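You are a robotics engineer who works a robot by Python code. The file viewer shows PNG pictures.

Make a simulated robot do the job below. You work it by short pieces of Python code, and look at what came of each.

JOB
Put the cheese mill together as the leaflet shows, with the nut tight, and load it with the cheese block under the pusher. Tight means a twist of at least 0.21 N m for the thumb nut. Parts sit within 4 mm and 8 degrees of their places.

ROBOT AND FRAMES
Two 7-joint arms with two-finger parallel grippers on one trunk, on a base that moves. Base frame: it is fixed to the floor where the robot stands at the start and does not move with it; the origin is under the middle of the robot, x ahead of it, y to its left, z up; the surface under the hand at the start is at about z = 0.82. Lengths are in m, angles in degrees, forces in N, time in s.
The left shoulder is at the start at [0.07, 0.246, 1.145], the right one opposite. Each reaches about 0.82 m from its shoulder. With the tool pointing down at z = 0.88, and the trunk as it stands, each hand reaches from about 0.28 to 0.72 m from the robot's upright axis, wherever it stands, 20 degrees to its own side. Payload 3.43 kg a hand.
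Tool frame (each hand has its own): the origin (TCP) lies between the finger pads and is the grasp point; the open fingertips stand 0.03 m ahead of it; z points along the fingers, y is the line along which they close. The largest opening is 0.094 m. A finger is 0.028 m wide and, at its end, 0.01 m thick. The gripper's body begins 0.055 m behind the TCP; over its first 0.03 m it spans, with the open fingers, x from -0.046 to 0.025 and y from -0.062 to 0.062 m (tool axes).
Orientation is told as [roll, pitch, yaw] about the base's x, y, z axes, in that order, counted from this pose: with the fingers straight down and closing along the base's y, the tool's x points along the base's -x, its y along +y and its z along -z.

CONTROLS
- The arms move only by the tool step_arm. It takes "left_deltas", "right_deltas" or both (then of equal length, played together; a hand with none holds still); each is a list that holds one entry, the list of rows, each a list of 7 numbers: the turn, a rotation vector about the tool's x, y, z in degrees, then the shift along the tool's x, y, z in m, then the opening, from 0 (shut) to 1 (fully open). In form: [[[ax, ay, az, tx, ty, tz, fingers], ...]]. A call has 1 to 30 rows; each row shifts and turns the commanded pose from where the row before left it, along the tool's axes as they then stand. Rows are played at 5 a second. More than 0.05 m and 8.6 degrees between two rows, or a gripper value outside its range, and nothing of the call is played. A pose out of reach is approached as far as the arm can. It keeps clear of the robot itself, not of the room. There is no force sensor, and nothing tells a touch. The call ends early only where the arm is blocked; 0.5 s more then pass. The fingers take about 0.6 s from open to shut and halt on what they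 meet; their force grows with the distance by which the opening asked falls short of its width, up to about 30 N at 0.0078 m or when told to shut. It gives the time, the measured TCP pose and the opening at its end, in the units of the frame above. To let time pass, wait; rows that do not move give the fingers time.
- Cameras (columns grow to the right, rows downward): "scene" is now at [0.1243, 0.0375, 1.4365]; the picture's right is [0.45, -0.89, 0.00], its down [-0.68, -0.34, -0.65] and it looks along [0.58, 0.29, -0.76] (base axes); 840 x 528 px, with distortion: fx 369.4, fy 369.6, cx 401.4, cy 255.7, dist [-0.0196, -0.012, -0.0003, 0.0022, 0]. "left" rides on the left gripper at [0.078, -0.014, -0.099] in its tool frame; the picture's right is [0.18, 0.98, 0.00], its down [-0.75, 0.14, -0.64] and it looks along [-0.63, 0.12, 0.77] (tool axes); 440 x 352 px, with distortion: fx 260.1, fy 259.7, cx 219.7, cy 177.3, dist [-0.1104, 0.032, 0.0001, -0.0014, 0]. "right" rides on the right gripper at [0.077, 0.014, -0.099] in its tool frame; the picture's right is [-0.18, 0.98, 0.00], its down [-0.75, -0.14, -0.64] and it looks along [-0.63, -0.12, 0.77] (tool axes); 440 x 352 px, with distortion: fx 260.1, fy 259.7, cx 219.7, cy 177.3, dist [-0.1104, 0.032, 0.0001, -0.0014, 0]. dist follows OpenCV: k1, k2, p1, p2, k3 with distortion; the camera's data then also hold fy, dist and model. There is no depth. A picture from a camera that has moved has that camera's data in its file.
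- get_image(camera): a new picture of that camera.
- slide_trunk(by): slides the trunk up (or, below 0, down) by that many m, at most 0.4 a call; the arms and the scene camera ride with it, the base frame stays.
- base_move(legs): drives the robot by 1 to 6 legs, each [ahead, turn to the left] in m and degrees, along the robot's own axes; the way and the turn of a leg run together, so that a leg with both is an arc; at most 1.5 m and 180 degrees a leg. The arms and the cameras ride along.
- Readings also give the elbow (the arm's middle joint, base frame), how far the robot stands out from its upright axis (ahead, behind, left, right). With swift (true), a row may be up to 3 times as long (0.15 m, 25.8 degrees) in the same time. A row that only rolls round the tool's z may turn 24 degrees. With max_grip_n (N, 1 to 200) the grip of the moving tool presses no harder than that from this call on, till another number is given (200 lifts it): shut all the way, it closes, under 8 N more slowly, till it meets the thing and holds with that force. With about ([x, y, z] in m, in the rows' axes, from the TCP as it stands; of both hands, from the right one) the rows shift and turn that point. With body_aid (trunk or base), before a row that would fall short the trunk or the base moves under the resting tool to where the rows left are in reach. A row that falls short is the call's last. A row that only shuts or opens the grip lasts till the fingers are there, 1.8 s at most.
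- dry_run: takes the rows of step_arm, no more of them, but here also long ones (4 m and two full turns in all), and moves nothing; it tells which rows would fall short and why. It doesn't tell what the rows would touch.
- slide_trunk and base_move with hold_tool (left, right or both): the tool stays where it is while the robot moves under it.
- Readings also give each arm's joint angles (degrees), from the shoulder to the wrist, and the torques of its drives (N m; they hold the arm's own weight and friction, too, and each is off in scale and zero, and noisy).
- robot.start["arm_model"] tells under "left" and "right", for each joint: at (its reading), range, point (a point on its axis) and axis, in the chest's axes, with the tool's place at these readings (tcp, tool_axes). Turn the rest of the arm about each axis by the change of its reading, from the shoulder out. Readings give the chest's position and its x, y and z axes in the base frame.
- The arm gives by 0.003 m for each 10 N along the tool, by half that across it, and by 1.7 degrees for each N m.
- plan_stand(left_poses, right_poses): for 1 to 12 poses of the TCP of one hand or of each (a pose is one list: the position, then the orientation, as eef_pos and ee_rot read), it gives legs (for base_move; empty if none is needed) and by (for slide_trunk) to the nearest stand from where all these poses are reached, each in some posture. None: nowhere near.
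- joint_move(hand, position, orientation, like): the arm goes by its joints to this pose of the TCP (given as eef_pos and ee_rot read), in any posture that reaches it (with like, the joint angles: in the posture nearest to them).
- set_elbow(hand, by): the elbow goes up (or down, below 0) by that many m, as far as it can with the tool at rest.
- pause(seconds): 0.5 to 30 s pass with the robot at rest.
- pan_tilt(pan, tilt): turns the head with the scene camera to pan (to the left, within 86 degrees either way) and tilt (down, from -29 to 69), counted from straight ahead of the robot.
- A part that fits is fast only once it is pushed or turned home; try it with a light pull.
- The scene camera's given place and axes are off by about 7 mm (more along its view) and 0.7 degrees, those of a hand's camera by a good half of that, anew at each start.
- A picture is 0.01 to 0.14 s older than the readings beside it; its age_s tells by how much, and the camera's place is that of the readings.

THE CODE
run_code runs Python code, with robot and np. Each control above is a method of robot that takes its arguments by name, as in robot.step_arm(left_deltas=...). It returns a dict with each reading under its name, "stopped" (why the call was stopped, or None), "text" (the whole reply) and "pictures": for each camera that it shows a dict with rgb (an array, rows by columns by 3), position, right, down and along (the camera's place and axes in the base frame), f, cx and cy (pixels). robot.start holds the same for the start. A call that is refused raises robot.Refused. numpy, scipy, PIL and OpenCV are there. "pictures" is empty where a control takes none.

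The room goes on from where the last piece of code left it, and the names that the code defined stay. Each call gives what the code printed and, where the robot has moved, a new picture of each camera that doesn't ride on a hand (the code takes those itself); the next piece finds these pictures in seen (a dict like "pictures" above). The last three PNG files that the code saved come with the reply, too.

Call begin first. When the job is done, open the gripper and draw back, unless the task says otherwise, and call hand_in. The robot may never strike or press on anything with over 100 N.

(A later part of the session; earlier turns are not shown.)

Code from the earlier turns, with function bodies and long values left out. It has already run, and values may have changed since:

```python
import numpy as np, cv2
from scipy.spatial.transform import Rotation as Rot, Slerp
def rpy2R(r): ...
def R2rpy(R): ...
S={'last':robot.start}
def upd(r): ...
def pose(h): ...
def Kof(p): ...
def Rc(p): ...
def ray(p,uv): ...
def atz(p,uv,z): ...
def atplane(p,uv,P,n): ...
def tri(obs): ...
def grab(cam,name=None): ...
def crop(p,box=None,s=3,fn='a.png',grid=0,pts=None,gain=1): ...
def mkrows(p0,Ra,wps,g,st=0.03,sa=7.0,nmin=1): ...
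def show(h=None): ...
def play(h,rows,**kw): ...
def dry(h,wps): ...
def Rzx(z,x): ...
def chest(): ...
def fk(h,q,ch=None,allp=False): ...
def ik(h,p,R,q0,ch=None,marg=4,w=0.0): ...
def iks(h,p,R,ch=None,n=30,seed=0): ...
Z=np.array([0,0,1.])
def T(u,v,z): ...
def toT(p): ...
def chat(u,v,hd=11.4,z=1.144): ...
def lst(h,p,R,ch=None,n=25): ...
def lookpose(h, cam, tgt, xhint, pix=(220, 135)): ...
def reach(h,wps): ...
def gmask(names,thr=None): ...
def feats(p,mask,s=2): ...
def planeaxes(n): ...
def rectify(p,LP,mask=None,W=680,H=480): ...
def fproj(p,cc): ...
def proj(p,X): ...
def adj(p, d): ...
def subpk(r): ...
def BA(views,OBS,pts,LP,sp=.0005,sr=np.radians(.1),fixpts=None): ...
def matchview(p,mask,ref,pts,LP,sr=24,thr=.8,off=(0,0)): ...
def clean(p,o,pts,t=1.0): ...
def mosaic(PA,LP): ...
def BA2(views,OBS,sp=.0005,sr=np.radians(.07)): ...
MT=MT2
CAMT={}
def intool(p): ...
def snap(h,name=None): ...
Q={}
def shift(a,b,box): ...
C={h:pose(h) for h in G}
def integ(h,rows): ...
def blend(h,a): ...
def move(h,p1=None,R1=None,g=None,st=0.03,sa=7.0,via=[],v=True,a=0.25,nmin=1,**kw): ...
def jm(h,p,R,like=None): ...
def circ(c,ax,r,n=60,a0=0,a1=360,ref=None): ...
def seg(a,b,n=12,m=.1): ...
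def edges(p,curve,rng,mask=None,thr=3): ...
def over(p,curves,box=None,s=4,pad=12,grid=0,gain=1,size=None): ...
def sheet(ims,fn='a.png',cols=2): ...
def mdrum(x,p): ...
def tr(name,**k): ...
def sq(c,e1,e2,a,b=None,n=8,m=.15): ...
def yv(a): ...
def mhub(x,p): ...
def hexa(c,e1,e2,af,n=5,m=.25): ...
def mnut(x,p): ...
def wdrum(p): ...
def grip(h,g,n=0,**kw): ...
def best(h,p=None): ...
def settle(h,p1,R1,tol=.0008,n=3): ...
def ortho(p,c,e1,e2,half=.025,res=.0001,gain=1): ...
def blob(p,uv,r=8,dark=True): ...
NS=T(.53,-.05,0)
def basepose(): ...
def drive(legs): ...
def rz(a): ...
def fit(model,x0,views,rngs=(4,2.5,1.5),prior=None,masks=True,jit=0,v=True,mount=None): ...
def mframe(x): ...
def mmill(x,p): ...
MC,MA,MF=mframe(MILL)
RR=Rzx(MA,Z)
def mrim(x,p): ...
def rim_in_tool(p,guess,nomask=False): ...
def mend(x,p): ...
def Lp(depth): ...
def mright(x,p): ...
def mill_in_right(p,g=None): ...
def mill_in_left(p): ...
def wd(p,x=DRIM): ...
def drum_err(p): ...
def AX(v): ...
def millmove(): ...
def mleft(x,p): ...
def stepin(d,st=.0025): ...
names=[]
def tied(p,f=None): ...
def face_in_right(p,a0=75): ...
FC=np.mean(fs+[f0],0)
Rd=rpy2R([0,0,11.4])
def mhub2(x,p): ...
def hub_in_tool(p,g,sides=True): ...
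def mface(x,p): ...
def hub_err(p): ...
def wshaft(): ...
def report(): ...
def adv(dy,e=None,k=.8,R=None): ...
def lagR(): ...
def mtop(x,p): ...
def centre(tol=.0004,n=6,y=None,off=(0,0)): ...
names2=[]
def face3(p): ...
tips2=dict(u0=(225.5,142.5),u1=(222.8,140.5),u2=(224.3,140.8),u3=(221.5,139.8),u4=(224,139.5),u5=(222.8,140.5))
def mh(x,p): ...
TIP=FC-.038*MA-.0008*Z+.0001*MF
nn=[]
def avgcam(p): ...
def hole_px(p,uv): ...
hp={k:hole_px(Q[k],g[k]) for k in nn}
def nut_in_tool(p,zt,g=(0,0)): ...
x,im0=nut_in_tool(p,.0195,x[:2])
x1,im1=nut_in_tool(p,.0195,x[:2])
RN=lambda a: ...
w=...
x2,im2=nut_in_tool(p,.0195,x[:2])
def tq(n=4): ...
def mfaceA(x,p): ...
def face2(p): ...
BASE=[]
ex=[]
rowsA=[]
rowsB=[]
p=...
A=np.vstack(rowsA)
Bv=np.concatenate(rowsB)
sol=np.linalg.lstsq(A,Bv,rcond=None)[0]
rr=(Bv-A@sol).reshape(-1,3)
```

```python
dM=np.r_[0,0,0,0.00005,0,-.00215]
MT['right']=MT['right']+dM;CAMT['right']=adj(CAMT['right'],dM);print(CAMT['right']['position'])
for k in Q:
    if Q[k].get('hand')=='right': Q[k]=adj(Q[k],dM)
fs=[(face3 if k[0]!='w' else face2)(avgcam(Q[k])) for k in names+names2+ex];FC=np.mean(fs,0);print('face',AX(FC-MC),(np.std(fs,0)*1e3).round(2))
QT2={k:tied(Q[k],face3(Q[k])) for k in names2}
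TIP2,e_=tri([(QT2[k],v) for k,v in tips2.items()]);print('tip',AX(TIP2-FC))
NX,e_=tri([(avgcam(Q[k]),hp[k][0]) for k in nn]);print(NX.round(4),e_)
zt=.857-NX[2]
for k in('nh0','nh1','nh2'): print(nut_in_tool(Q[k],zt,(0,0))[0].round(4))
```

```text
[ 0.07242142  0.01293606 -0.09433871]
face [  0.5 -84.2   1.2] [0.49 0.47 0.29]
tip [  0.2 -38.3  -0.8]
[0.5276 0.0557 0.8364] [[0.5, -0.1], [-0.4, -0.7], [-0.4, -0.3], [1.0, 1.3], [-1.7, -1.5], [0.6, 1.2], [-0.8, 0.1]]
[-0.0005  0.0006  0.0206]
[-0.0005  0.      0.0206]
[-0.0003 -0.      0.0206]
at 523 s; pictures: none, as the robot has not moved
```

```python
TIP=FC-.0383*MA-.0008*Z+.0001*MF
HT=np.array([-.0004,0,.0206]);HTH=.016
ROLL=-105.;RK=RN(ROLL)
move('right',TIP-(.0366+.006)*MA-RK@(HT*[1,1,0]),RK,st=.012,a=0)
p,e=centre(y=-.002,tol=.0004,n=7)
sheet([crop(p,box=(150,20,300,200),s=4,fn=None,gain=1.3),crop(snap('scene'),box=(350,235,450,325),s=7,fn=None)])
```

```text
right err [-2.1 -0.6  0.3] [0.2 0.  0.2] gap 0.0271 q [ 83  42  67  94  39 -50 -44] el [0.38 0.08 1.1 ] trunk 1.1397
hub-tip [-1.5 -5.1  1. ] lagR [-1.9 -0.4  0.6] rotR [-0.3  0.2 -0.1] lagL [-0.3 -0.   0.1] face [-0.3 -1.5  0.1] t7 [0.26, -0.19, 0.11]
hub-tip [-0.3 -3.2  0.5] lagR [-0.8 -0.2  0.6] rotR [-0.3  0.1 -0. ] lagL [-0.3 -0.   0.1] face [ 0.5 -1.9 -0.1] t7 [0.28, -0.16, 0.09]
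hub-tip [ 0.  -3.1 -0.8] lagR [-1.4 -1.1 -0.2] rotR [-0.3  0.2 -0.1] lagL [-0.3 -0.   0.1] face [-0.  -2.2 -0.1] t7 [0.29, -0.3, 0.04]
hub-tip [ 1.4 -2.5 -0.2] lagR [ 0.4 -1.   0.3] rotR [-0.3  0.1 -0.1] lagL [-0.3 -0.1  0.1] face [ 0.5 -1.  -0.5] t7 [0.23, -0.12, 0.1]
hub-tip [ 0.2 -0.9  0.2] lagR [-0.2  1.   0.3] rotR [-0.3  0.2 -0.1] lagL [-0.3 -0.1  0.1] face [ 0.5 -0.1  0.1] t7 [0.23, -0.15, 0.03]
hub-tip [-0.3 -2.6 -0.1] lagR [0.4 0.1 0.5] rotR [-0.3  0.2 -0.1] lagL [-0.3 -0.1  0.1] face [ 0.9 -0.5  0.1] t7 [0.17, -0.3, 0.17]
at 527 s; pictures: scene, a.png
```

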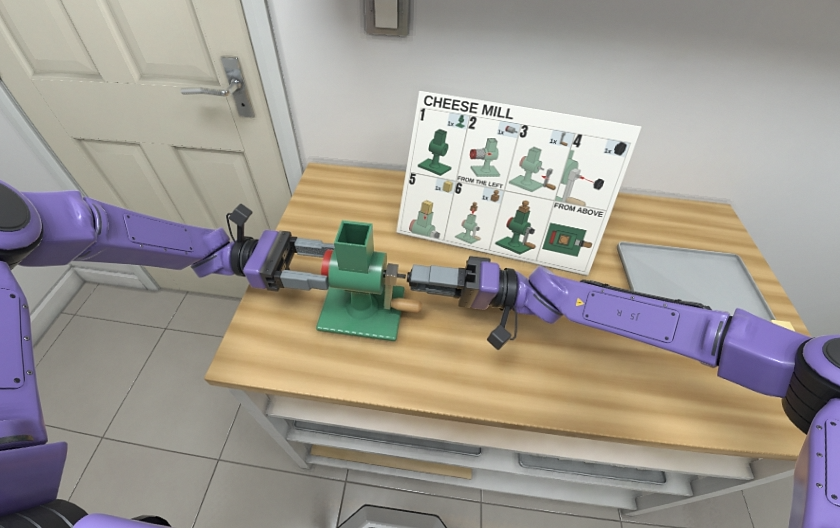

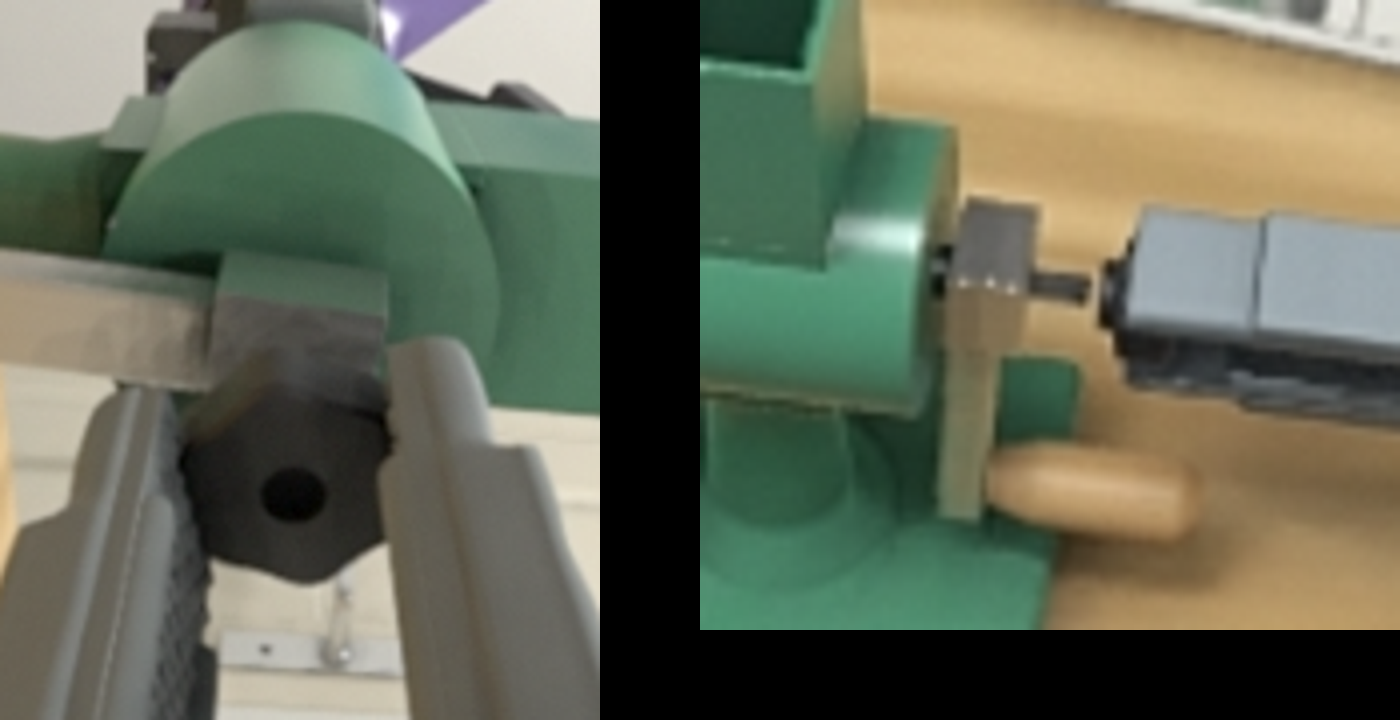

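```python
y0=e[1];c0=C['right'][0]@MA
for i in range(10):
    adv(.0012,e,.3 if e[1]<-.001 else 0);p,e=report()
    short=(C['right'][0]@MA-c0)-(e[1]-y0);print('  short',round(short*1e3,1))
    if short>.0015: break
sheet([crop(p,box=(150,20,300,200),s=4,fn=None,gain=1.3),crop(snap('scene'),box=(350,235,450,325),s=7,fn=None)])
```

```text
hub-tip [ 0.8 -0.7 -0.4] lagR [ 0.4 -0.4 -0.4] rotR [-0.4  0.2 -0.1] lagL [-0.3 -0.   0.1] face [ 0.2 -1.4 -0.4] t7 [0.28, -0.16, 0.12]
  short -0.7
hub-tip [ 0.1  0.2 -0.6] lagR [-1.   0.5 -0.5] rotR [-0.3  0.2 -0.1] lagL [-0.3 -0.1  0.1] face [-1.1 -0.5 -0.1] t7 [0.22, -0.16, 0.11]
  short -0.4
hub-tip [ 0.3  0.8 -0.8] lagR [ 0.9 -0.2 -0.9] rotR [-0.4  0.1 -0. ] lagL [-0.3 -0.1  0.2] face [ 1.  -1.4 -1.1] t7 [0.21, -0.12, 0.11]
  short 0.2
hub-tip [ 0.3  2.1 -0.6] lagR [ 0.1 -0.6 -0. ] rotR [-0.4  0.2 -0.1] lagL [-0.4  0.   0.2] face [ 0.3 -1.8 -0. ] t7 [0.13, -0.1, 0.09]
  short 0.1
hub-tip [ 0.4  4.2 -0.2] lagR [ 0.3  0.4 -0.1] rotR [-0.3  0.2 -0.1] lagL [-0.3 -0.1  0.2] face [-0.2 -0.9  0.4] t7 [0.24, -0.16, 0.12]
  short -0.8
hub-tip [ 0.5  5.5 -0.3] lagR [ 0.5  0.8 -0.1] rotR [-0.4  0.2 -0.2] lagL [-0.3 -0.1  0.1] face [ 0.7  0.5 -0. ] t7 [0.26, -0.16, 0.08]
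  short -0.9
hub-tip [0.8 6.2 0.2] lagR [ 0.2 -0.9  0.6] rotR [-0.4  0.2 -0.1] lagL [-0.3 -0.1  0.1] face [-0.3 -1.7  0.2] t7 [0.24, -0.22, 0.15]
  short -0.4
hub-tip [ 0.2  8.4 -0.2] lagR [-0.2  1.   0.3] rotR [-0.3  0.1 -0.1] lagL [-0.3 -0.1  0.1] face [-0.8 -0.7  0.8] t7 [0.22, -0.17, 0.08]
  short -1.4
hub-tip [0.4 9.  0.5] lagR [-0.   0.2  0.6] rotR [-0.3  0.2 -0.1] lagL [-0.3 -0.   0.1] face [-0.4 -1.1  0. ] t7 [0.41, -0.19, 0.22]
  short -0.8
hub-tip [ 1.  10.7  0.8] lagR [0.7 1.4 1.9] rotR [-0.2  0.3 -0.1] lagL [-0.2  0.1  1.3] face [ 0.3 -0.4  1.2] t7 [0.63, -0.13, 0.1]
  short -1.3
at 534 s; pictures: scene, a.png
```

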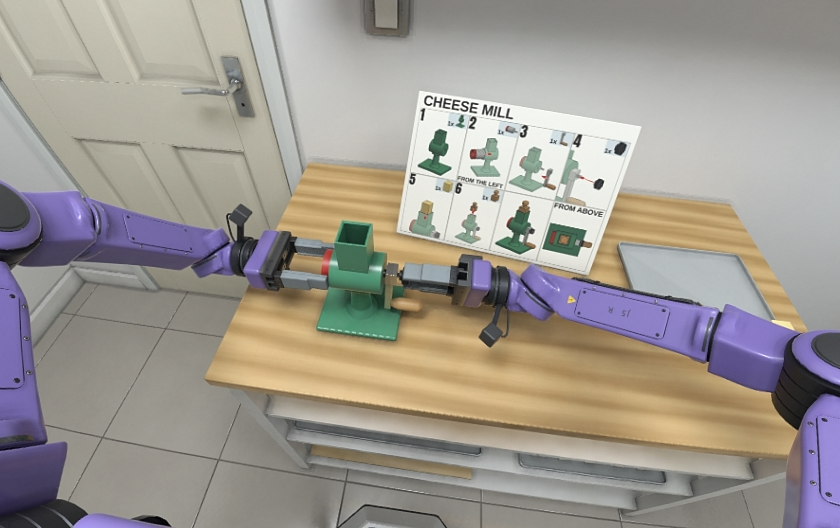

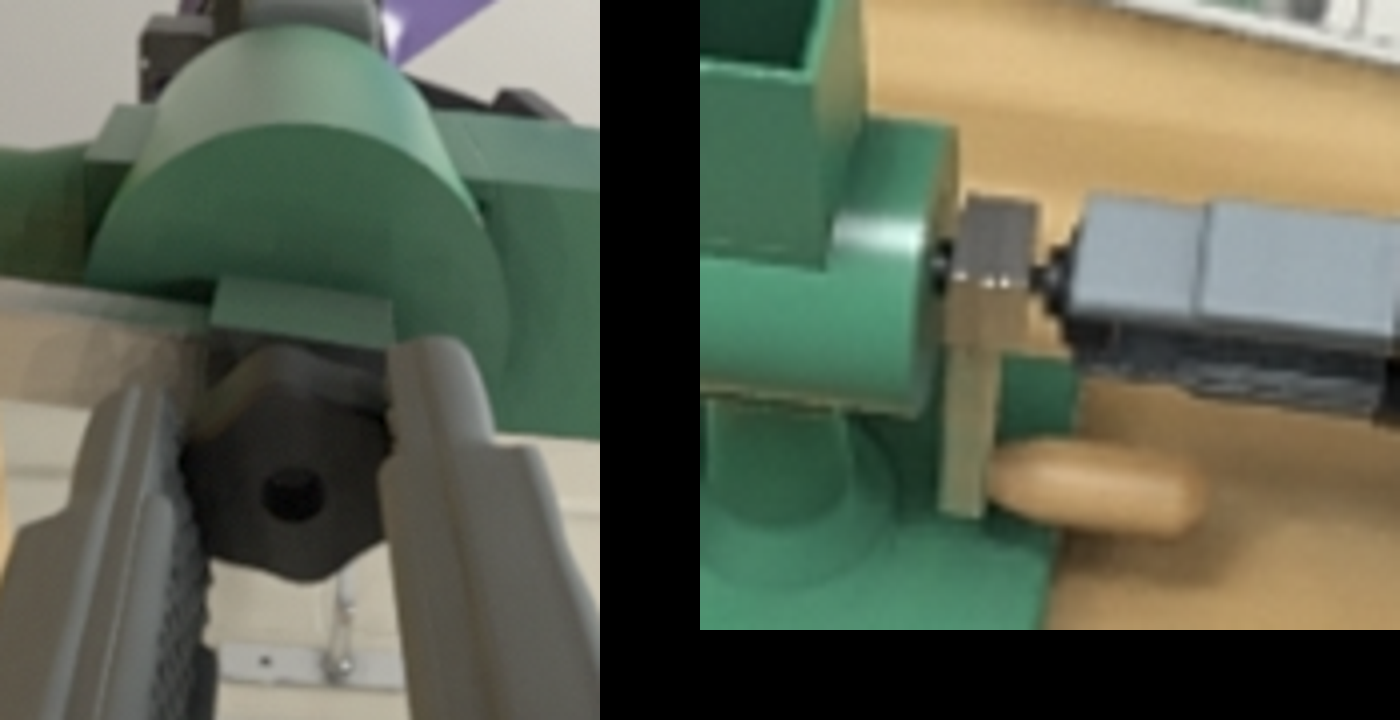

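```python
move('right',C['right'][0]-.0008*Z-.0005*MF,RK,a=0,v=False);p,e=report()
for i in range(7):
    adv(.001);p,e=report()
    short=(C['right'][0]@MA-c0)-(e[1]-y0);print('  short',round(short*1e3,1))
    if short>.001: break
sheet([crop(p,box=(150,20,300,200),s=4,fn=None,gain=1.3),crop(snap('scene'),box=(350,235,450,325),s=7,fn=None)])
```

```text
hub-tip [ 0.8 10.6  0.4] lagR [0.6 0.7 1.9] rotR [-0.3  0.2 -0.1] lagL [-0.6  0.4  0.3] face [-0.3 -1.6  0.5] t7 [0.5, -0.19, 0.1]
hub-tip [ 0.2 10.8  0.3] lagR [ 1.  -0.1  0.7] rotR [-0.3  0.  -0.1] lagL [-0.9  0.3  0.3] face [ 0.9 -1.  -0.1] t7 [0.4, -0.28, 0.05]
  short -0.4
hub-tip [ 0.1 10.5  0.5] lagR [ 1.  -1.   0.9] rotR [-0.2  0.  -0.1] lagL [-0.9  0.4  0.3] face [ 1.1 -0.7 -0.1] t7 [0.48, -0.39, 0.18]
  short 0.9
hub-tip [ 0.4 11.3  0.5] lagR [ 0.1 -1.6  1.2] rotR [-0.3  0.1 -0.1] lagL [-1.   0.8  1.2] face [-0.2 -1.4  0.5] t7 [0.45, -0.16, 0.12]
  short 1.1
at 535 s; pictures: scene, a.png
```

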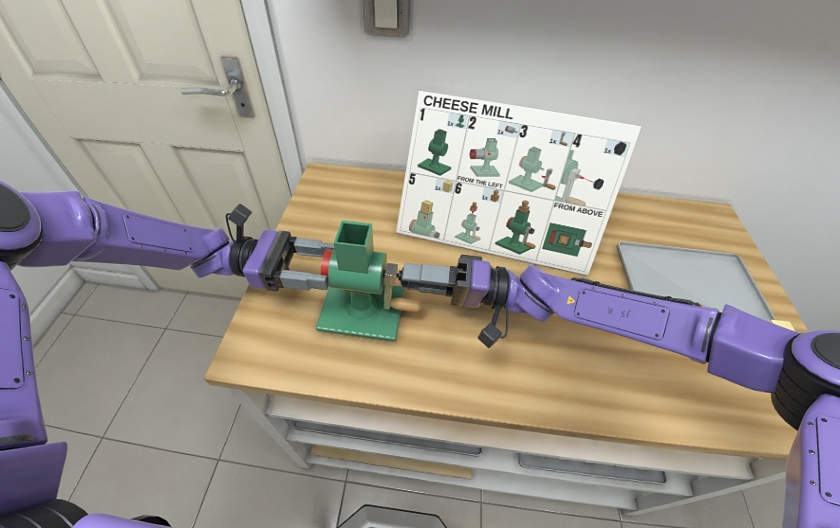

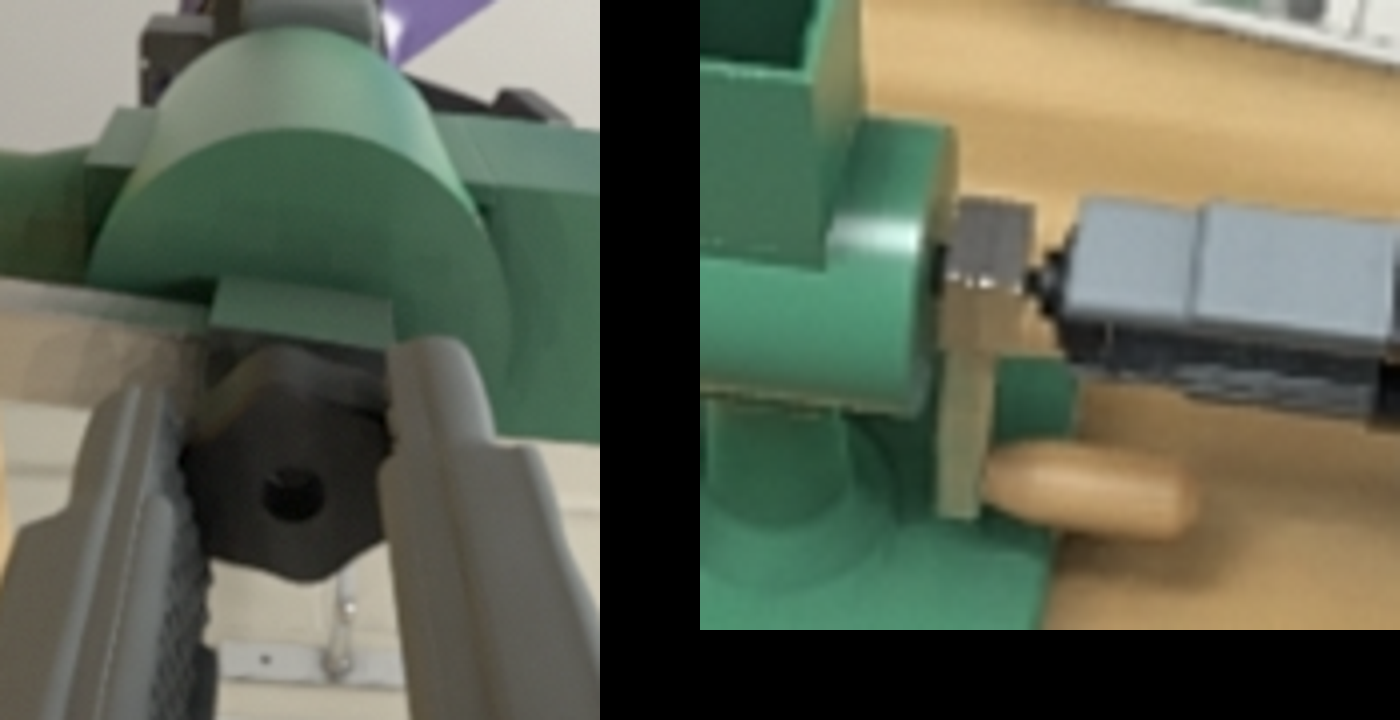

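```python
def base7(a): return .10-.03*np.cos(np.radians(a-30))
def status(n=2):
    t,s=tq(n);p=snap('right');e,f=hub_err(p);b=best('right',p);l=snap('left');bl=best('left',l)
    rr_=np.degrees(Rot.from_matrix(C['right'][1].T@b[1]).as_rotvec());rl=np.degrees(Rot.from_matrix(C['left'][1].T@bl[1]).as_rotvec())
    print('roll %5.0f'%ROLL,'tqR %.2f tqL %.2f'%(t[0]-base7(ROLL),t[1]-.09),'nut',(e*1e3).round(1),'lagR',AX(b[0]-C['right'][0]),'rotR',rr_.round(1),'lagL',AX(bl[0]-C['left'][0]),'rotL',rl.round(1),'gap',S['last']['right_finger_gap'])
    return t[0]-base7(ROLL),t[1]-.09,p,e
def turn(da,pitch=.00125,sa=8):
    global ROLL,RK
    R0_=RN(ROLL);ROLL+=da;RK=RN(ROLL)
    move('right',C['right'][0]+pitch*da/360*MA+(R0_-RK)@(HT*[1,1,0]),RK,a=0,v=False,sa=sa)
move('right',C['right'][0]-.0007*MA+.0004*Z,RK,a=0,v=False)
tR_,tL_,p,e=status()
while ROLL<100:
    turn(30);tR_,tL_,p,e=status()
    if abs(tR_)>.15 or abs(tL_)>.15: break
sheet([crop(p,box=(150,20,300,200),s=4,fn=None,gain=1.3),crop(snap('scene'),box=(350,235,450,325),s=7,fn=None)])
```

```text
roll  -105 tqR 0.02 tqL 0.01 nut [ 0.1 11.8  0.5] lagR [-0.2 -0.5  1.1] rotR [-0.2  0.1 -0.1] lagL [-1.4  0.6  1.1] rotL [0.  0.2 0. ] gap 0.0271
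roll   -75 tqR 0.05 tqL -0.02 nut [-0.  11.2  0.4] lagR [ 0.6 -1.   0.9] rotR [-0.1  0.  -0. ] lagL [-1.5 -0.2  1.6] rotL [ 0.   0.3 -0. ] gap 0.0271
roll   -45 tqR 0.05 tqL -0.05 nut [ 0.  10.9 -0.1] lagR [ 0.1 -1.4  0.7] rotR [-0.2  0.2 -0.2] lagL [-1.1 -0.4  1.3] rotL [-0.  0. -0.] gap 0.0271
roll   -15 tqR 0.07 tqL -0.03 nut [ 0.  10.8 -0.2] lagR [ 0.5 -1.1  0.5] rotR [ 0.   0.1 -0.1] lagL [-0.8  0.2  1.6] rotL [ 0.2  0.1 -0. ] gap 0.0271
roll    15 tqR 0.05 tqL -0.02 nut [-0.1 11.2 -0.3] lagR [ 0.7 -1.5  0.5] rotR [ 0.1  0.  -0.3] lagL [-0.8  0.4  1.6] rotL [ 0.2  0.  -0. ] gap 0.0271
roll    45 tqR 0.07 tqL -0.01 nut [-0.7 11.8 -0.2] lagR [ 0.1 -1.4  0.5] rotR [ 0.1 -0.  -0.2] lagL [-0.2 -0.2  1.5] rotL [ 0.   0.1 -0.1] gap 0.0271
roll    75 tqR 0.07 tqL -0.02 nut [-0.7 12.3 -0. ] lagR [ 0.  -1.3  0.7] rotR [ 0.  -0.3 -0. ] lagL [-0.4  0.4  1.4] rotL [ 0.1  0.1 -0.1] gap 0.0271
roll   105 tqR 0.03 tqL -0.02 nut [-0.3 11.1  0. ] lagR [-0.7 -1.6  1.4] rotR [-0.  -0.4 -0.1] lagL [-0.3  0.4  1.4] rotL [ 0.2  0.  -0.1] gap 0.0271
at 553 s; pictures: scene, a.png
```

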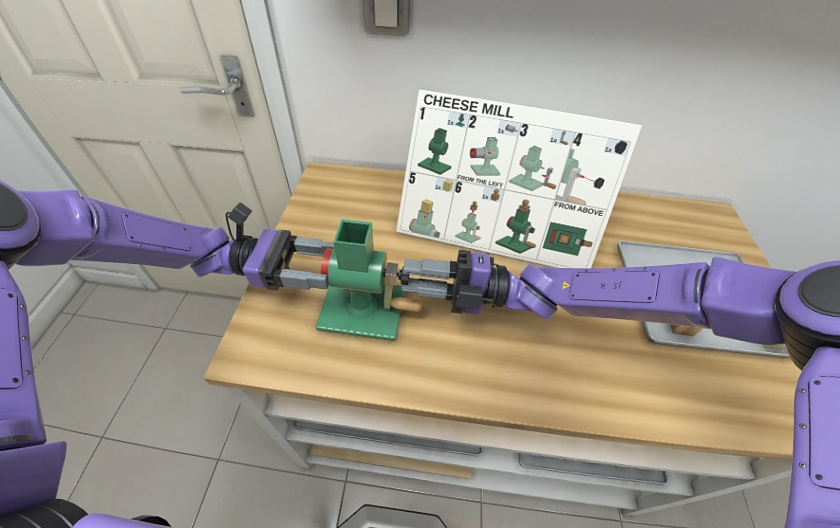

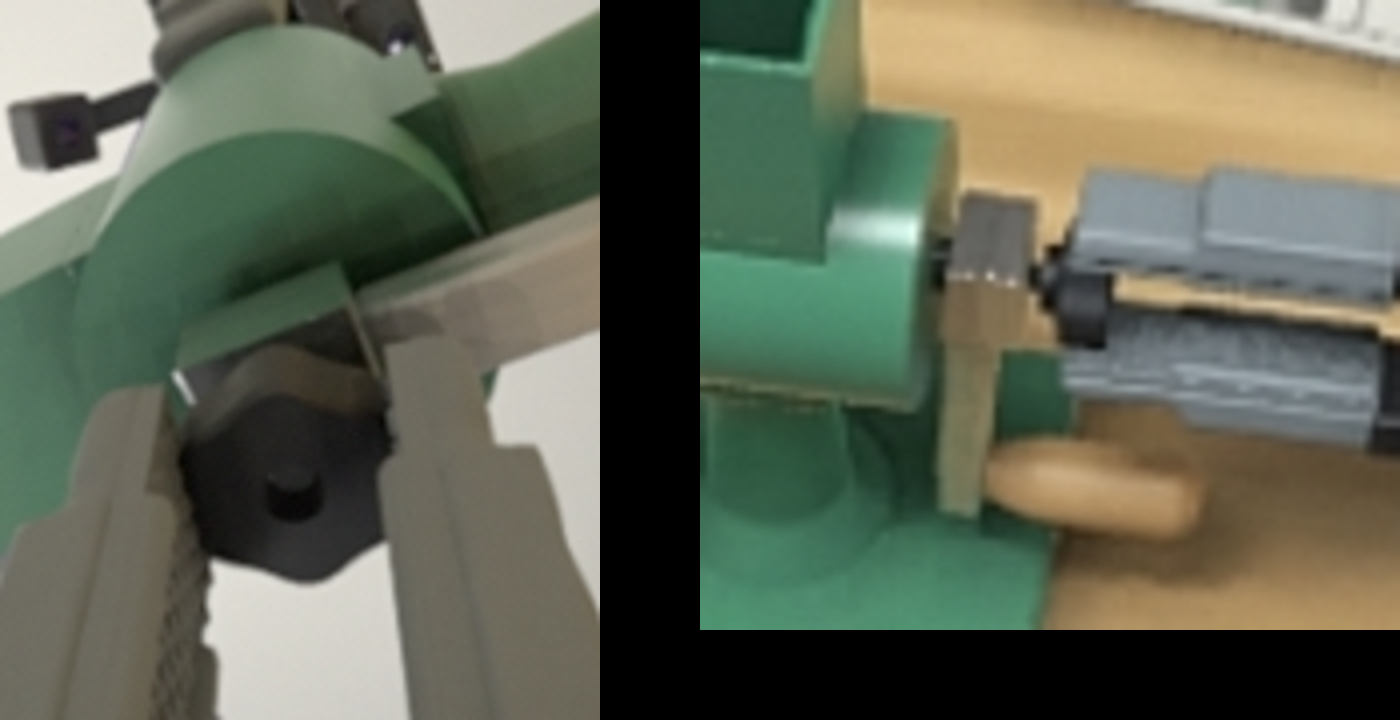

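```python
pa=snap('right')
move('right',C['right'][0]-.004*MA,RK,a=0,v=False,st=.002);tR_,tL_,pb,e=status();print(shift(pa,pb,(195,80,250,104)))
move('right',C['right'][0]+.003*MA,RK,a=0,v=False,st=.002);tR_,tL_,p,e=status()
```

```text
roll   105 tqR -0.00 tqL 0.01 nut [-0.5 11.1  0.2] lagR [0.  2.6 0.8] rotR [-0.2 -0.2 -0.1] lagL [-0.8 -0.7  0.9] rotL [-0.1  0.3 -0. ] gap 0.0271
[ 0.08001709 -0.1144104 ]
roll   105 tqR -0.03 tqL -0.01 nut [-0.7 11.1  0.3] lagR [-0.2 -0.3  0.8] rotR [-0.1 -0.2 -0.2] lagL [-1.1 -0.7  1.1] rotL [-0.1  0.2  0. ] gap 0.0271
at 557 s; pictures: scene
```

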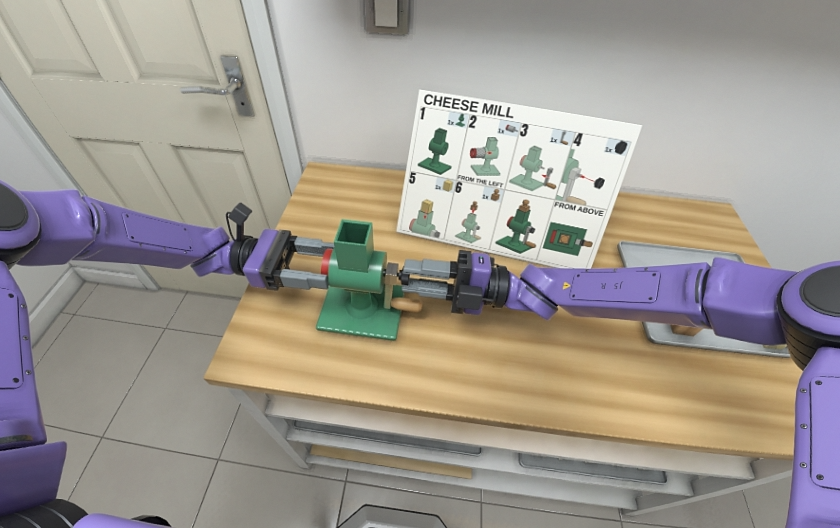

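```python
HT=np.array([0,0,.0206])
def regrip(to=-135):
    global ROLL,RK
    grip('right',.5)
    da=to-ROLL;n=int(np.ceil(abs(da)/20));rows=[[0,0,da/n,0,0,0,.5]]*n
    upd(robot.step_arm(right_deltas=[rows]));integ('right',rows);ROLL=to;RK=RN(ROLL)
    p=snap('right');b=best('right',p);print('before grip lag',AX(b[0]-C['right'][0]),'off axis',AX(b[0]-TIP),'hole',nut_in_tool(p,.0206,(0,0))[0].round(4))
    grip('right',0,max_grip_n=20);return p
def stroke(step=40,lim=.13):
    while ROLL<100:
        turn(min(step,105-ROLL));a,b,p,e=status()
        if abs(a)>lim or abs(b)>.1: return True,p
    return False,p
p0=regrip();status()
done,p=stroke(30)
sheet([crop(p0,box=(150,20,300,200),s=4,fn=None,gain=1.3),crop(snap('scene'),box=(350,235,450,325),s=7,fn=None)])
```

```text
right gap 0.0469 
before grip lag [ 0.2 -0.2  1.2] off axis [  0.3 -25.5   0.3] hole [-0.      0.0006  0.0206]
right gap 0.0269 
roll  -135 tqR -0.03 tqL -0.01 nut [ 0.6 11.3  0.7] lagR [ 0.7 -0.6  1.8] rotR [-0.3  0.2 -0.3] lagL [-0.4 -0.2  1.8] rotL [0.  0.1 0.1] gap 0.0269
roll  -105 tqR 0.01 tqL -0.02 nut [ 0.9 12.1  0.3] lagR [ 1.2 -0.2  1.5] rotR [-0.2  0.3 -0.5] lagL [-0.4 -0.2  1.8] rotL [0.  0.2 0. ] gap 0.0269
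roll   -75 tqR 0.06 tqL -0.03 nut [ 0.7 11.6 -0.1] lagR [ 1.1 -0.2  0. ] rotR [-0.   0.2 -0. ] lagL [-0.5  0.1  0.8] rotL [-0.1  0.3 -0. ] gap 0.0269
roll   -45 tqR 0.05 tqL -0.02 nut [ 0.4 11.5 -0.5] lagR [ 0.2 -0.5 -0.5] rotR [-0.   0.1  0.1] lagL [-0.3  0.4  0.5] rotL [-0.2  0.3 -0. ] gap 0.0269
roll   -15 tqR 0.07 tqL -0.03 nut [ 0.1 11.6 -0.8] lagR [ 0.8 -0.1 -1.1] rotR [ 0.   0.2 -0.2] lagL [-0.1  0.4  0.7] rotL [-0.1  0.2  0. ] gap 0.0269
roll    15 tqR 0.03 tqL -0.01 nut [-0.1 11.8 -0.6] lagR [ 0.4 -0.7 -0.4] rotR [0.1 0.1 0. ] lagL [0.3 0.4 0.6] rotL [-0.1  0.3  0.1] gap 0.0269
roll    45 tqR -0.02 tqL -0.04 nut [-0.5 12.6 -0.5] lagR [ 0.6  0.1 -0.4] rotR [ 0.2 -0.  -0.4] lagL [-0.4  0.3  0.9] rotL [0.1 0.1 0. ] gap 0.0269
roll    75 tqR -0.01 tqL -0.03 nut [-0.8 12.7 -0. ] lagR [-0.  -0.6  1.3] rotR [-0.  -0.1 -0.3] lagL [-0.5  0.3  0.9] rotL [0.1 0.1 0. ] gap 0.0269
roll   105 tqR 0.02 tqL -0.02 nut [-0.7 11.9  0.4] lagR [-0.2 -1.   1.2] rotR [ 0.  -0.  -0.3] lagL [-0.4  0.2  1. ] rotL [0.1 0.2 0. ] gap 0.0269
at 582 s; pictures: scene, a.png
```

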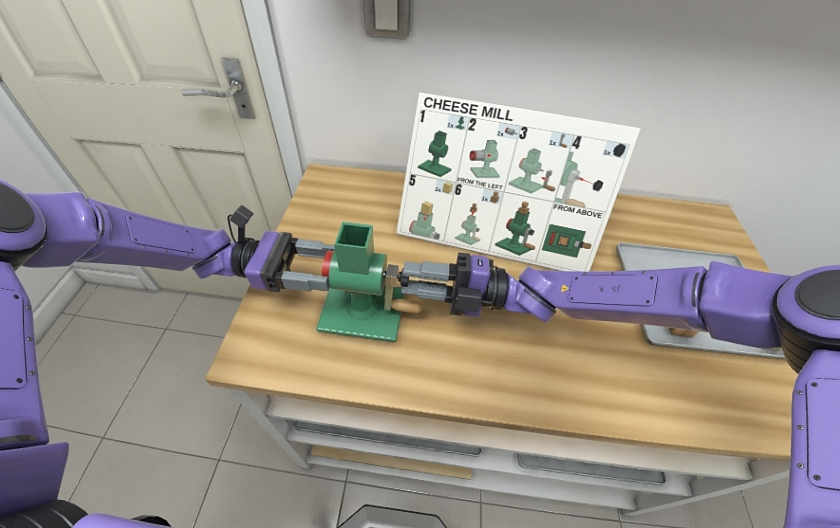

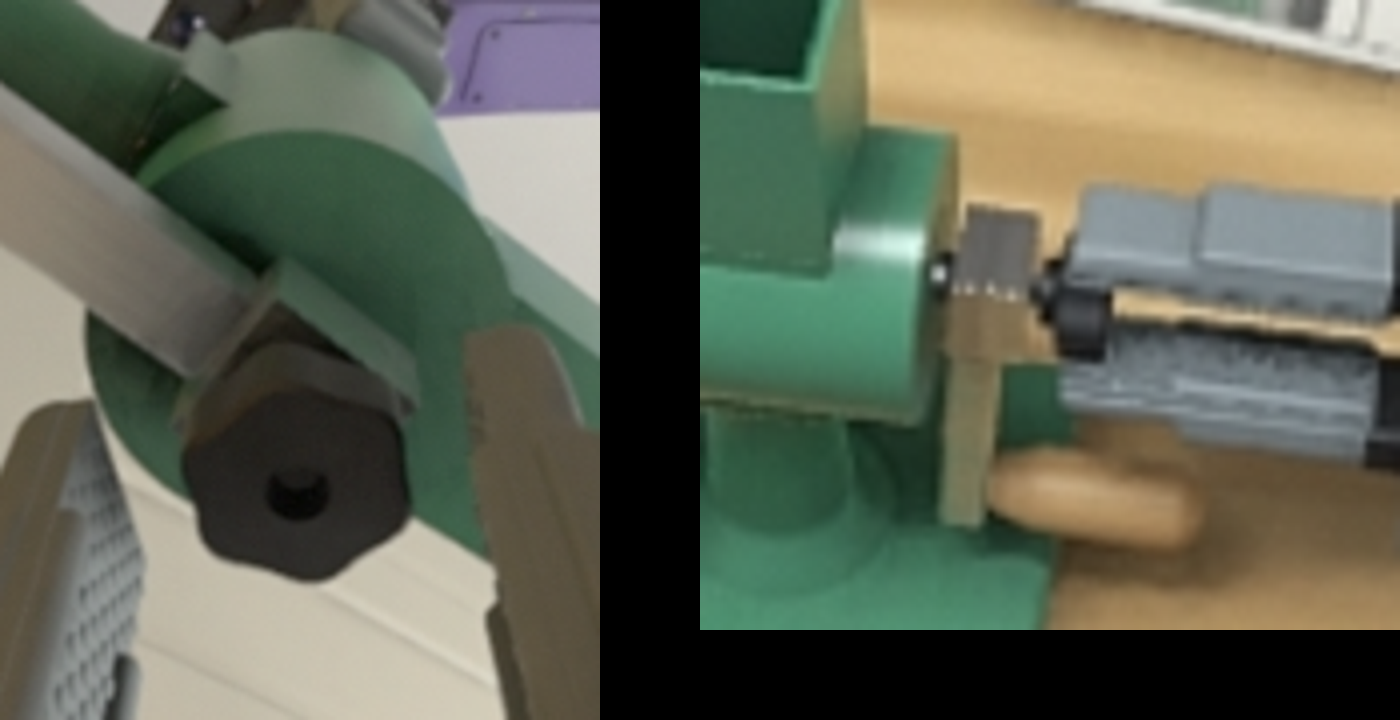

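```python
LOG=[]
def stroke(step=15,lim=.16,limL=.075):
    k=0
    while ROLL<104:
        turn(min(step,105-ROLL));r=S['last'];a=r['right_joint torques'][6]-base7(ROLL);b=r['left_joint torques'][6]-.09;LOG.append((ROLL,a,b));k+=1
        if abs(a)>lim or abs(b)>limL or k%5==0 or ROLL>104:
            a,b,p,e=status(3)
            if abs(a)>lim-.03 or abs(b)>limL: return True,p
    return False,p
for s_ in range(2):
    p0=regrip();done,p=stroke()
    if done: break
print(done,np.round(LOG,2)[:,1:].T)
sheet([crop(p0,box=(150,20,300,200),s=4,fn=None,gain=1.3),crop(snap('scene'),box=(350,235,450,325),s=7,fn=None)])
```

```text
right gap 0.0471 
before grip lag [ 0.3 -0.8 -0.3] off axis [  0.5 -25.2  -1.2] hole [0.0006 0.0007 0.0206]
right gap 0.027 
roll  -120 tqR 0.05 tqL -0.03 nut [ 0.1 11.2  0.1] lagR [ 0.2 -1.6  0.2] rotR [-0.4  0.2 -0.2] lagL [-1.  -0.5  1.1] rotL [0.  0.1 0. ] gap 0.027
roll   -60 tqR 0.05 tqL -0.04 nut [ 0.  11.6 -0.1] lagR [-0.1 -1.3  0.5] rotR [-0.1  0.4 -0.2] lagL [-1.1 -0.5  1.1] rotL [0.1 0.2 0. ] gap 0.027
roll    15 tqR 0.02 tqL -0.02 nut [-0.1 11.7 -0.1] lagR [-0.1 -0.6  0.2] rotR [ 0.2  0.  -0.1] lagL [-1.1 -0.6  0.8] rotL [0.1 0.2 0. ] gap 0.027
roll    90 tqR -0.01 tqL -0.04 nut [-0.5 12.  -0.1] lagR [-0.3 -1.4  0.8] rotR [ 0.2  0.1 -0.2] lagL [-1.  -0.5  1. ] rotL [-0.   0.1 -0. ] gap 0.027
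roll   105 tqR 0.03 tqL -0.04 nut [-0.3 11.9 -0.1] lagR [-1.2 -1.1  0.6] rotR [ 0.2 -0.2  0.1] lagL [-1.2 -0.5  1.1] rotL [0.1 0.1 0. ] gap 0.027
right gap 0.0469 
before grip lag [ 0.3 -4.   0.4] off axis [  0.4 -27.7  -0.5] hole [0.002  0.0011 0.0206]
right gap 0.0273 
roll   -60 tqR 0.01 tqL -0.04 nut [ 0.6 11.1 -0.2] lagR [ 0.1 -2.4  0.9] rotR [-0.1  0.1 -0.1] lagL [-0.9 -0.6  0.9] rotL [-0.1  0.1 -0. ] gap 0.0272
roll    15 tqR 0.01 tqL 0.00 nut [ 0.2 11.3  0.2] lagR [ 0.2 -2.4  1.3] rotR [ 0.1 -0.2 -0.2] lagL [ 0.  -0.6  0.6] rotL [0.1 0.3 0.1] gap 0.0272
roll    90 tqR 0.02 tqL -0.04 nut [-0.3 11.7 -0. ] lagR [-0.1 -2.5  0.6] rotR [ 0.1 -0.4 -0.1] lagL [-1. -1.  1.] rotL [0.2 0.1 0. ] gap 0.0272
roll   105 tqR 0.01 tqL -0.03 nut [-0.4 11.4  0.1] lagR [-0.1 -3.   0.9] rotR [ 0.1 -0.3 -0.3] lagL [-0.9 -1.   1. ] rotL [0.2 0.2 0.1] gap 0.0272
False [[ 0.01  0.12  0.05  0.1   0.09  0.01  0.08  0.13  0.03  0.09  0.11  0.05  0.08  0.1   0.09  0.04  0.05  0.03  0.08  0.13  0.07  0.09  0.14  0.02  0.07  0.02
   0.06  0.06  0.12  0.09  0.06  0.06]
 [-0.1  -0.06  0.02  0.   -0.04 -0.02  0.02 -0.03 -0.04  0.01 -0.07  0.   -0.07 -0.01 -0.01 -0.05  0.01 -0.02  0.01 -0.04 -0.03 -0.06 -0.03 -0.04 -0.03  0.01
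  -0.02 -0.03 -0.06 -0.05 -0.01 -0.02]]
at 636 s; pictures: scene, a.png
```

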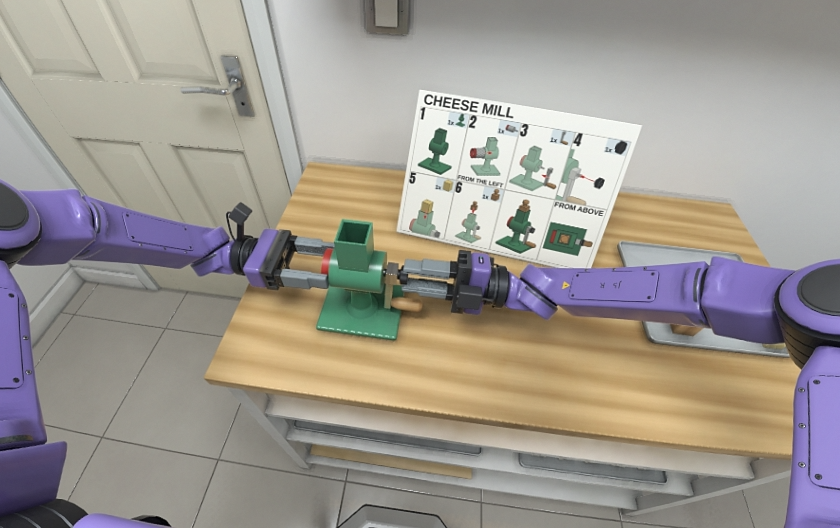

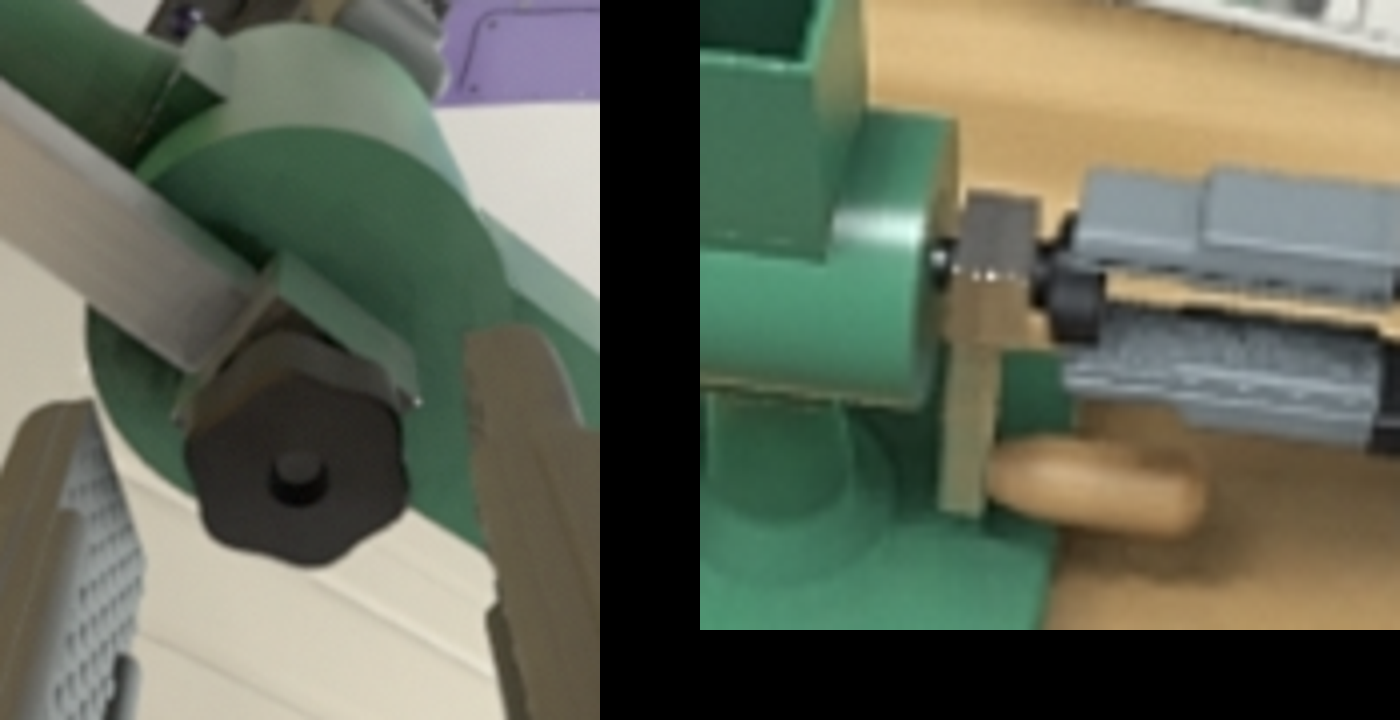

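```python
def regrip(to=-135,zt=.020,force=20):
    global ROLL,RK
    grip('right',.5)
    da=to-ROLL;n=int(np.ceil(abs(da)/20));rows=[[0,0,da/n,0,0,0,.5]]*n
    upd(robot.step_arm(right_deltas=[rows]));integ('right',rows);ROLL=to;RK=RN(ROLL)
    for i in range(4):
        p=snap('right');b=best('right',p)
        if i==0: C['right']=(b[0],C['right'][1])
        lat=b[0]-TIP;lat=lat-MA*(lat@MA);lt=b[1].T@lat      # tool offset from the stud axis
        h=nut_in_tool(p,.0206,(0,0))[0];cam=CAMT['right']['position'];d=h-cam;zn=cam[2]+d[2]*(-lt[0]-cam[0])/d[0]
        print('  off axis',AX(b[0]-TIP),'hole',h.round(4),'nut z in tool',round(zn,4),'nut top from tip',round(((b[0]-TIP)@MA+zn)*1e3,1))
        if (abs(zn-zt)<.001 and np.linalg.norm(lat)<.0009) or i==3: break
        move('right',C['right'][0]-.7*lat+.8*(zn-zt)*MA,RK,a=0,v=False)
    grip('right',0,max_grip_n=force);return p
LOG=[];p0=regrip();done,p=stroke(12)
print(done,np.round(LOG,2)[:,1:].T)
sheet([crop(p0,box=(150,20,300,200),s=4,fn=None,gain=1.3),crop(snap('scene'),box=(350,235,450,325),s=7,fn=None)])
```

```text
right gap 0.0472 
  off axis [  0.6 -24.8  -0.1] hole [0.0012 0.0016 0.0206] nut z in tool 0.022 nut top from tip -2.8
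  off axis [ -0.1 -23.2   0. ] hole [ 0.0002 -0.      0.0206] nut z in tool 0.021 nut top from tip -2.3
right gap 0.027 
roll   -75 tqR 0.09 tqL -0.04 nut [ 0.5 14.3 -0.1] lagR [-0.   0.2 -0.3] rotR [-0.4  0.2 -0.2] lagL [-1.3 -0.6  0.9] rotL [0.  0.1 0. ] gap 0.0269
roll   -15 tqR 0.03 tqL -0.01 nut [ 0.7 14.3 -0.1] lagR [0.5 0.5 0.2] rotR [ 0.1 -0.1 -0.1] lagL [-0.2 -0.3  0.6] rotL [0.2 0.3 0.1] gap 0.0269
roll    45 tqR 0.05 tqL -0.03 nut [-0.5 15.3 -0.4] lagR [-0.5  0.1 -0.2] rotR [ 0.1 -0.2 -0. ] lagL [-0.8  0.3  0.6] rotL [0.1 0.1 0.1] gap 0.0269
roll   105 tqR 0.02 tqL -0.02 nut [-0.3 14.6  0.3] lagR [-0.   0.5  0.1] rotR [-0.2 -0.4 -0.1] lagL [-0.8  0.3  0.5] rotL [0.1 0.2 0.1] gap 0.0269
False [[ 0.09  0.08  0.06  0.07  0.06  0.13  0.04  0.09  0.12  0.07  0.15  0.08  0.14  0.06  0.04  0.06  0.   -0.01  0.08  0.06]
 [-0.07 -0.07 -0.05 -0.05 -0.04  0.02 -0.04  0.    0.01  0.   -0.03 -0.04 -0.01 -0.03  0.01 -0.05 -0.06 -0.02 -0.03 -0.02]]
at 666 s; pictures: scene, a.png
```

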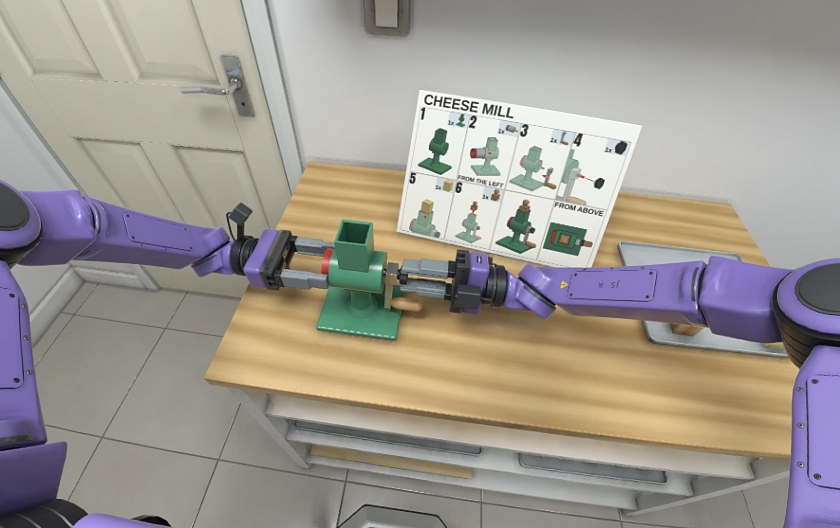

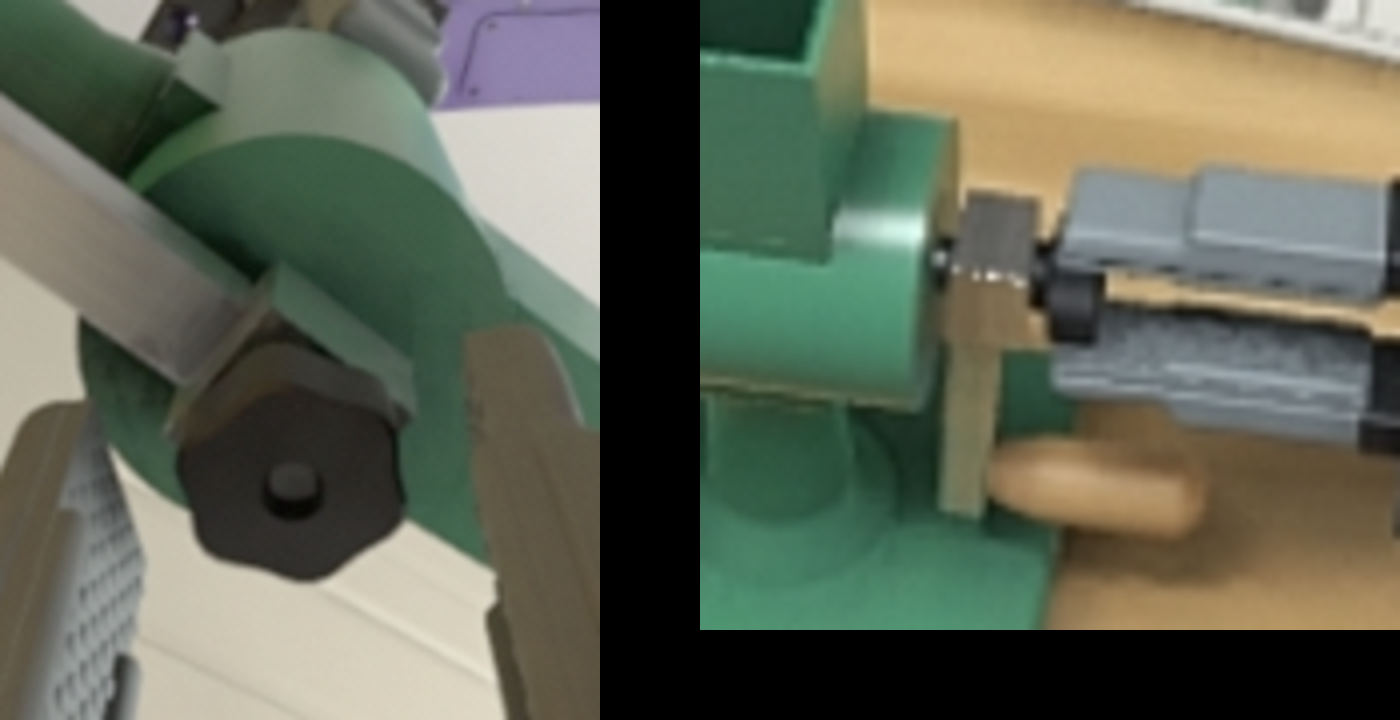

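```python
LOG=[];p0=regrip();done,p=stroke(10)
print(done,np.round(LOG,2).T)
sheet([crop(p0,box=(150,20,300,200),s=4,fn=None,gain=1.3),crop(snap('scene'),box=(350,235,450,325),s=7,fn=None)])
```

```text
right gap 0.0468 
  off axis [ -0.6 -22.9  -1.3] hole [0.0016 0.0007 0.0206] nut z in tool 0.0253 nut top from tip 2.3
  off axis [  0.2 -19.6   0.4] hole [0.0002 0.0003 0.0206] nut z in tool 0.0202 nut top from tip 0.6
right gap 0.0271 
roll   -85 tqR 0.03 tqL -0.04 nut [ 0.6 18.7  0.1] lagR [1.1 0.1 0.6] rotR [-0.1  0.2 -0.1] lagL [-0.9  0.   0.1] rotL [-0.   0.1  0. ] gap 0.027
roll   -35 tqR 0.05 tqL -0.02 nut [ 0.9 18.4 -0. ] lagR [0.8 0.1 0.9] rotR [ 0.3  0.2 -0. ] lagL [-0.5 -0.6  0.9] rotL [0.1 0.3 0.1] gap 0.027
roll    15 tqR 0.02 tqL -0.00 nut [ 0.3 18.8  0. ] lagR [ 0.5 -0.   1.2] rotR [ 0.1 -0.1 -0.3] lagL [-0.3 -0.6  0.8] rotL [0.  0.3 0. ] gap 0.027
roll    65 tqR 0.01 tqL 0.00 nut [-0.1 19.2  0.4] lagR [ 0.1 -0.4  0.6] rotR [-0.1 -0.2  0.1] lagL [-0.4 -0.6  0.9] rotL [0.2 0.2 0. ] gap 0.027
roll   105 tqR 0.02 tqL -0.05 nut [-0.3 19.   0.3] lagR [-0.3  0.2  0. ] rotR [ 0.  -0.2 -0. ] lagL [-1.2 -0.1  0.6] rotL [0.1 0.1 0. ] gap 0.027
False [[-125.   -115.   -105.    -95.    -85.    -75.    -65.    -55.    -45.    -35.    -25.    -15.     -5.      5.     15.     25.     35.     45.     55.
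    65.     75.     85.     95.    105.  ]
 [   0.01    0.08    0.12    0.1     0.09    0.07    0.08    0.07    0.07    0.04    0.08    0.13    0.08    0.07    0.1     0.09    0.07    0.1     0.07
     0.01    0.      0.05    0.      0.12]
 [  -0.03    0.     -0.06   -0.04    0.     -0.05   -0.04   -0.04   -0.01   -0.04    0.03    0.01   -0.01    0.02    0.02   -0.02   -0.01   -0.05   -0.05
    -0.02   -0.05   -0.04    0.03   -0.04]]
at 701 s; pictures: scene, a.png
```

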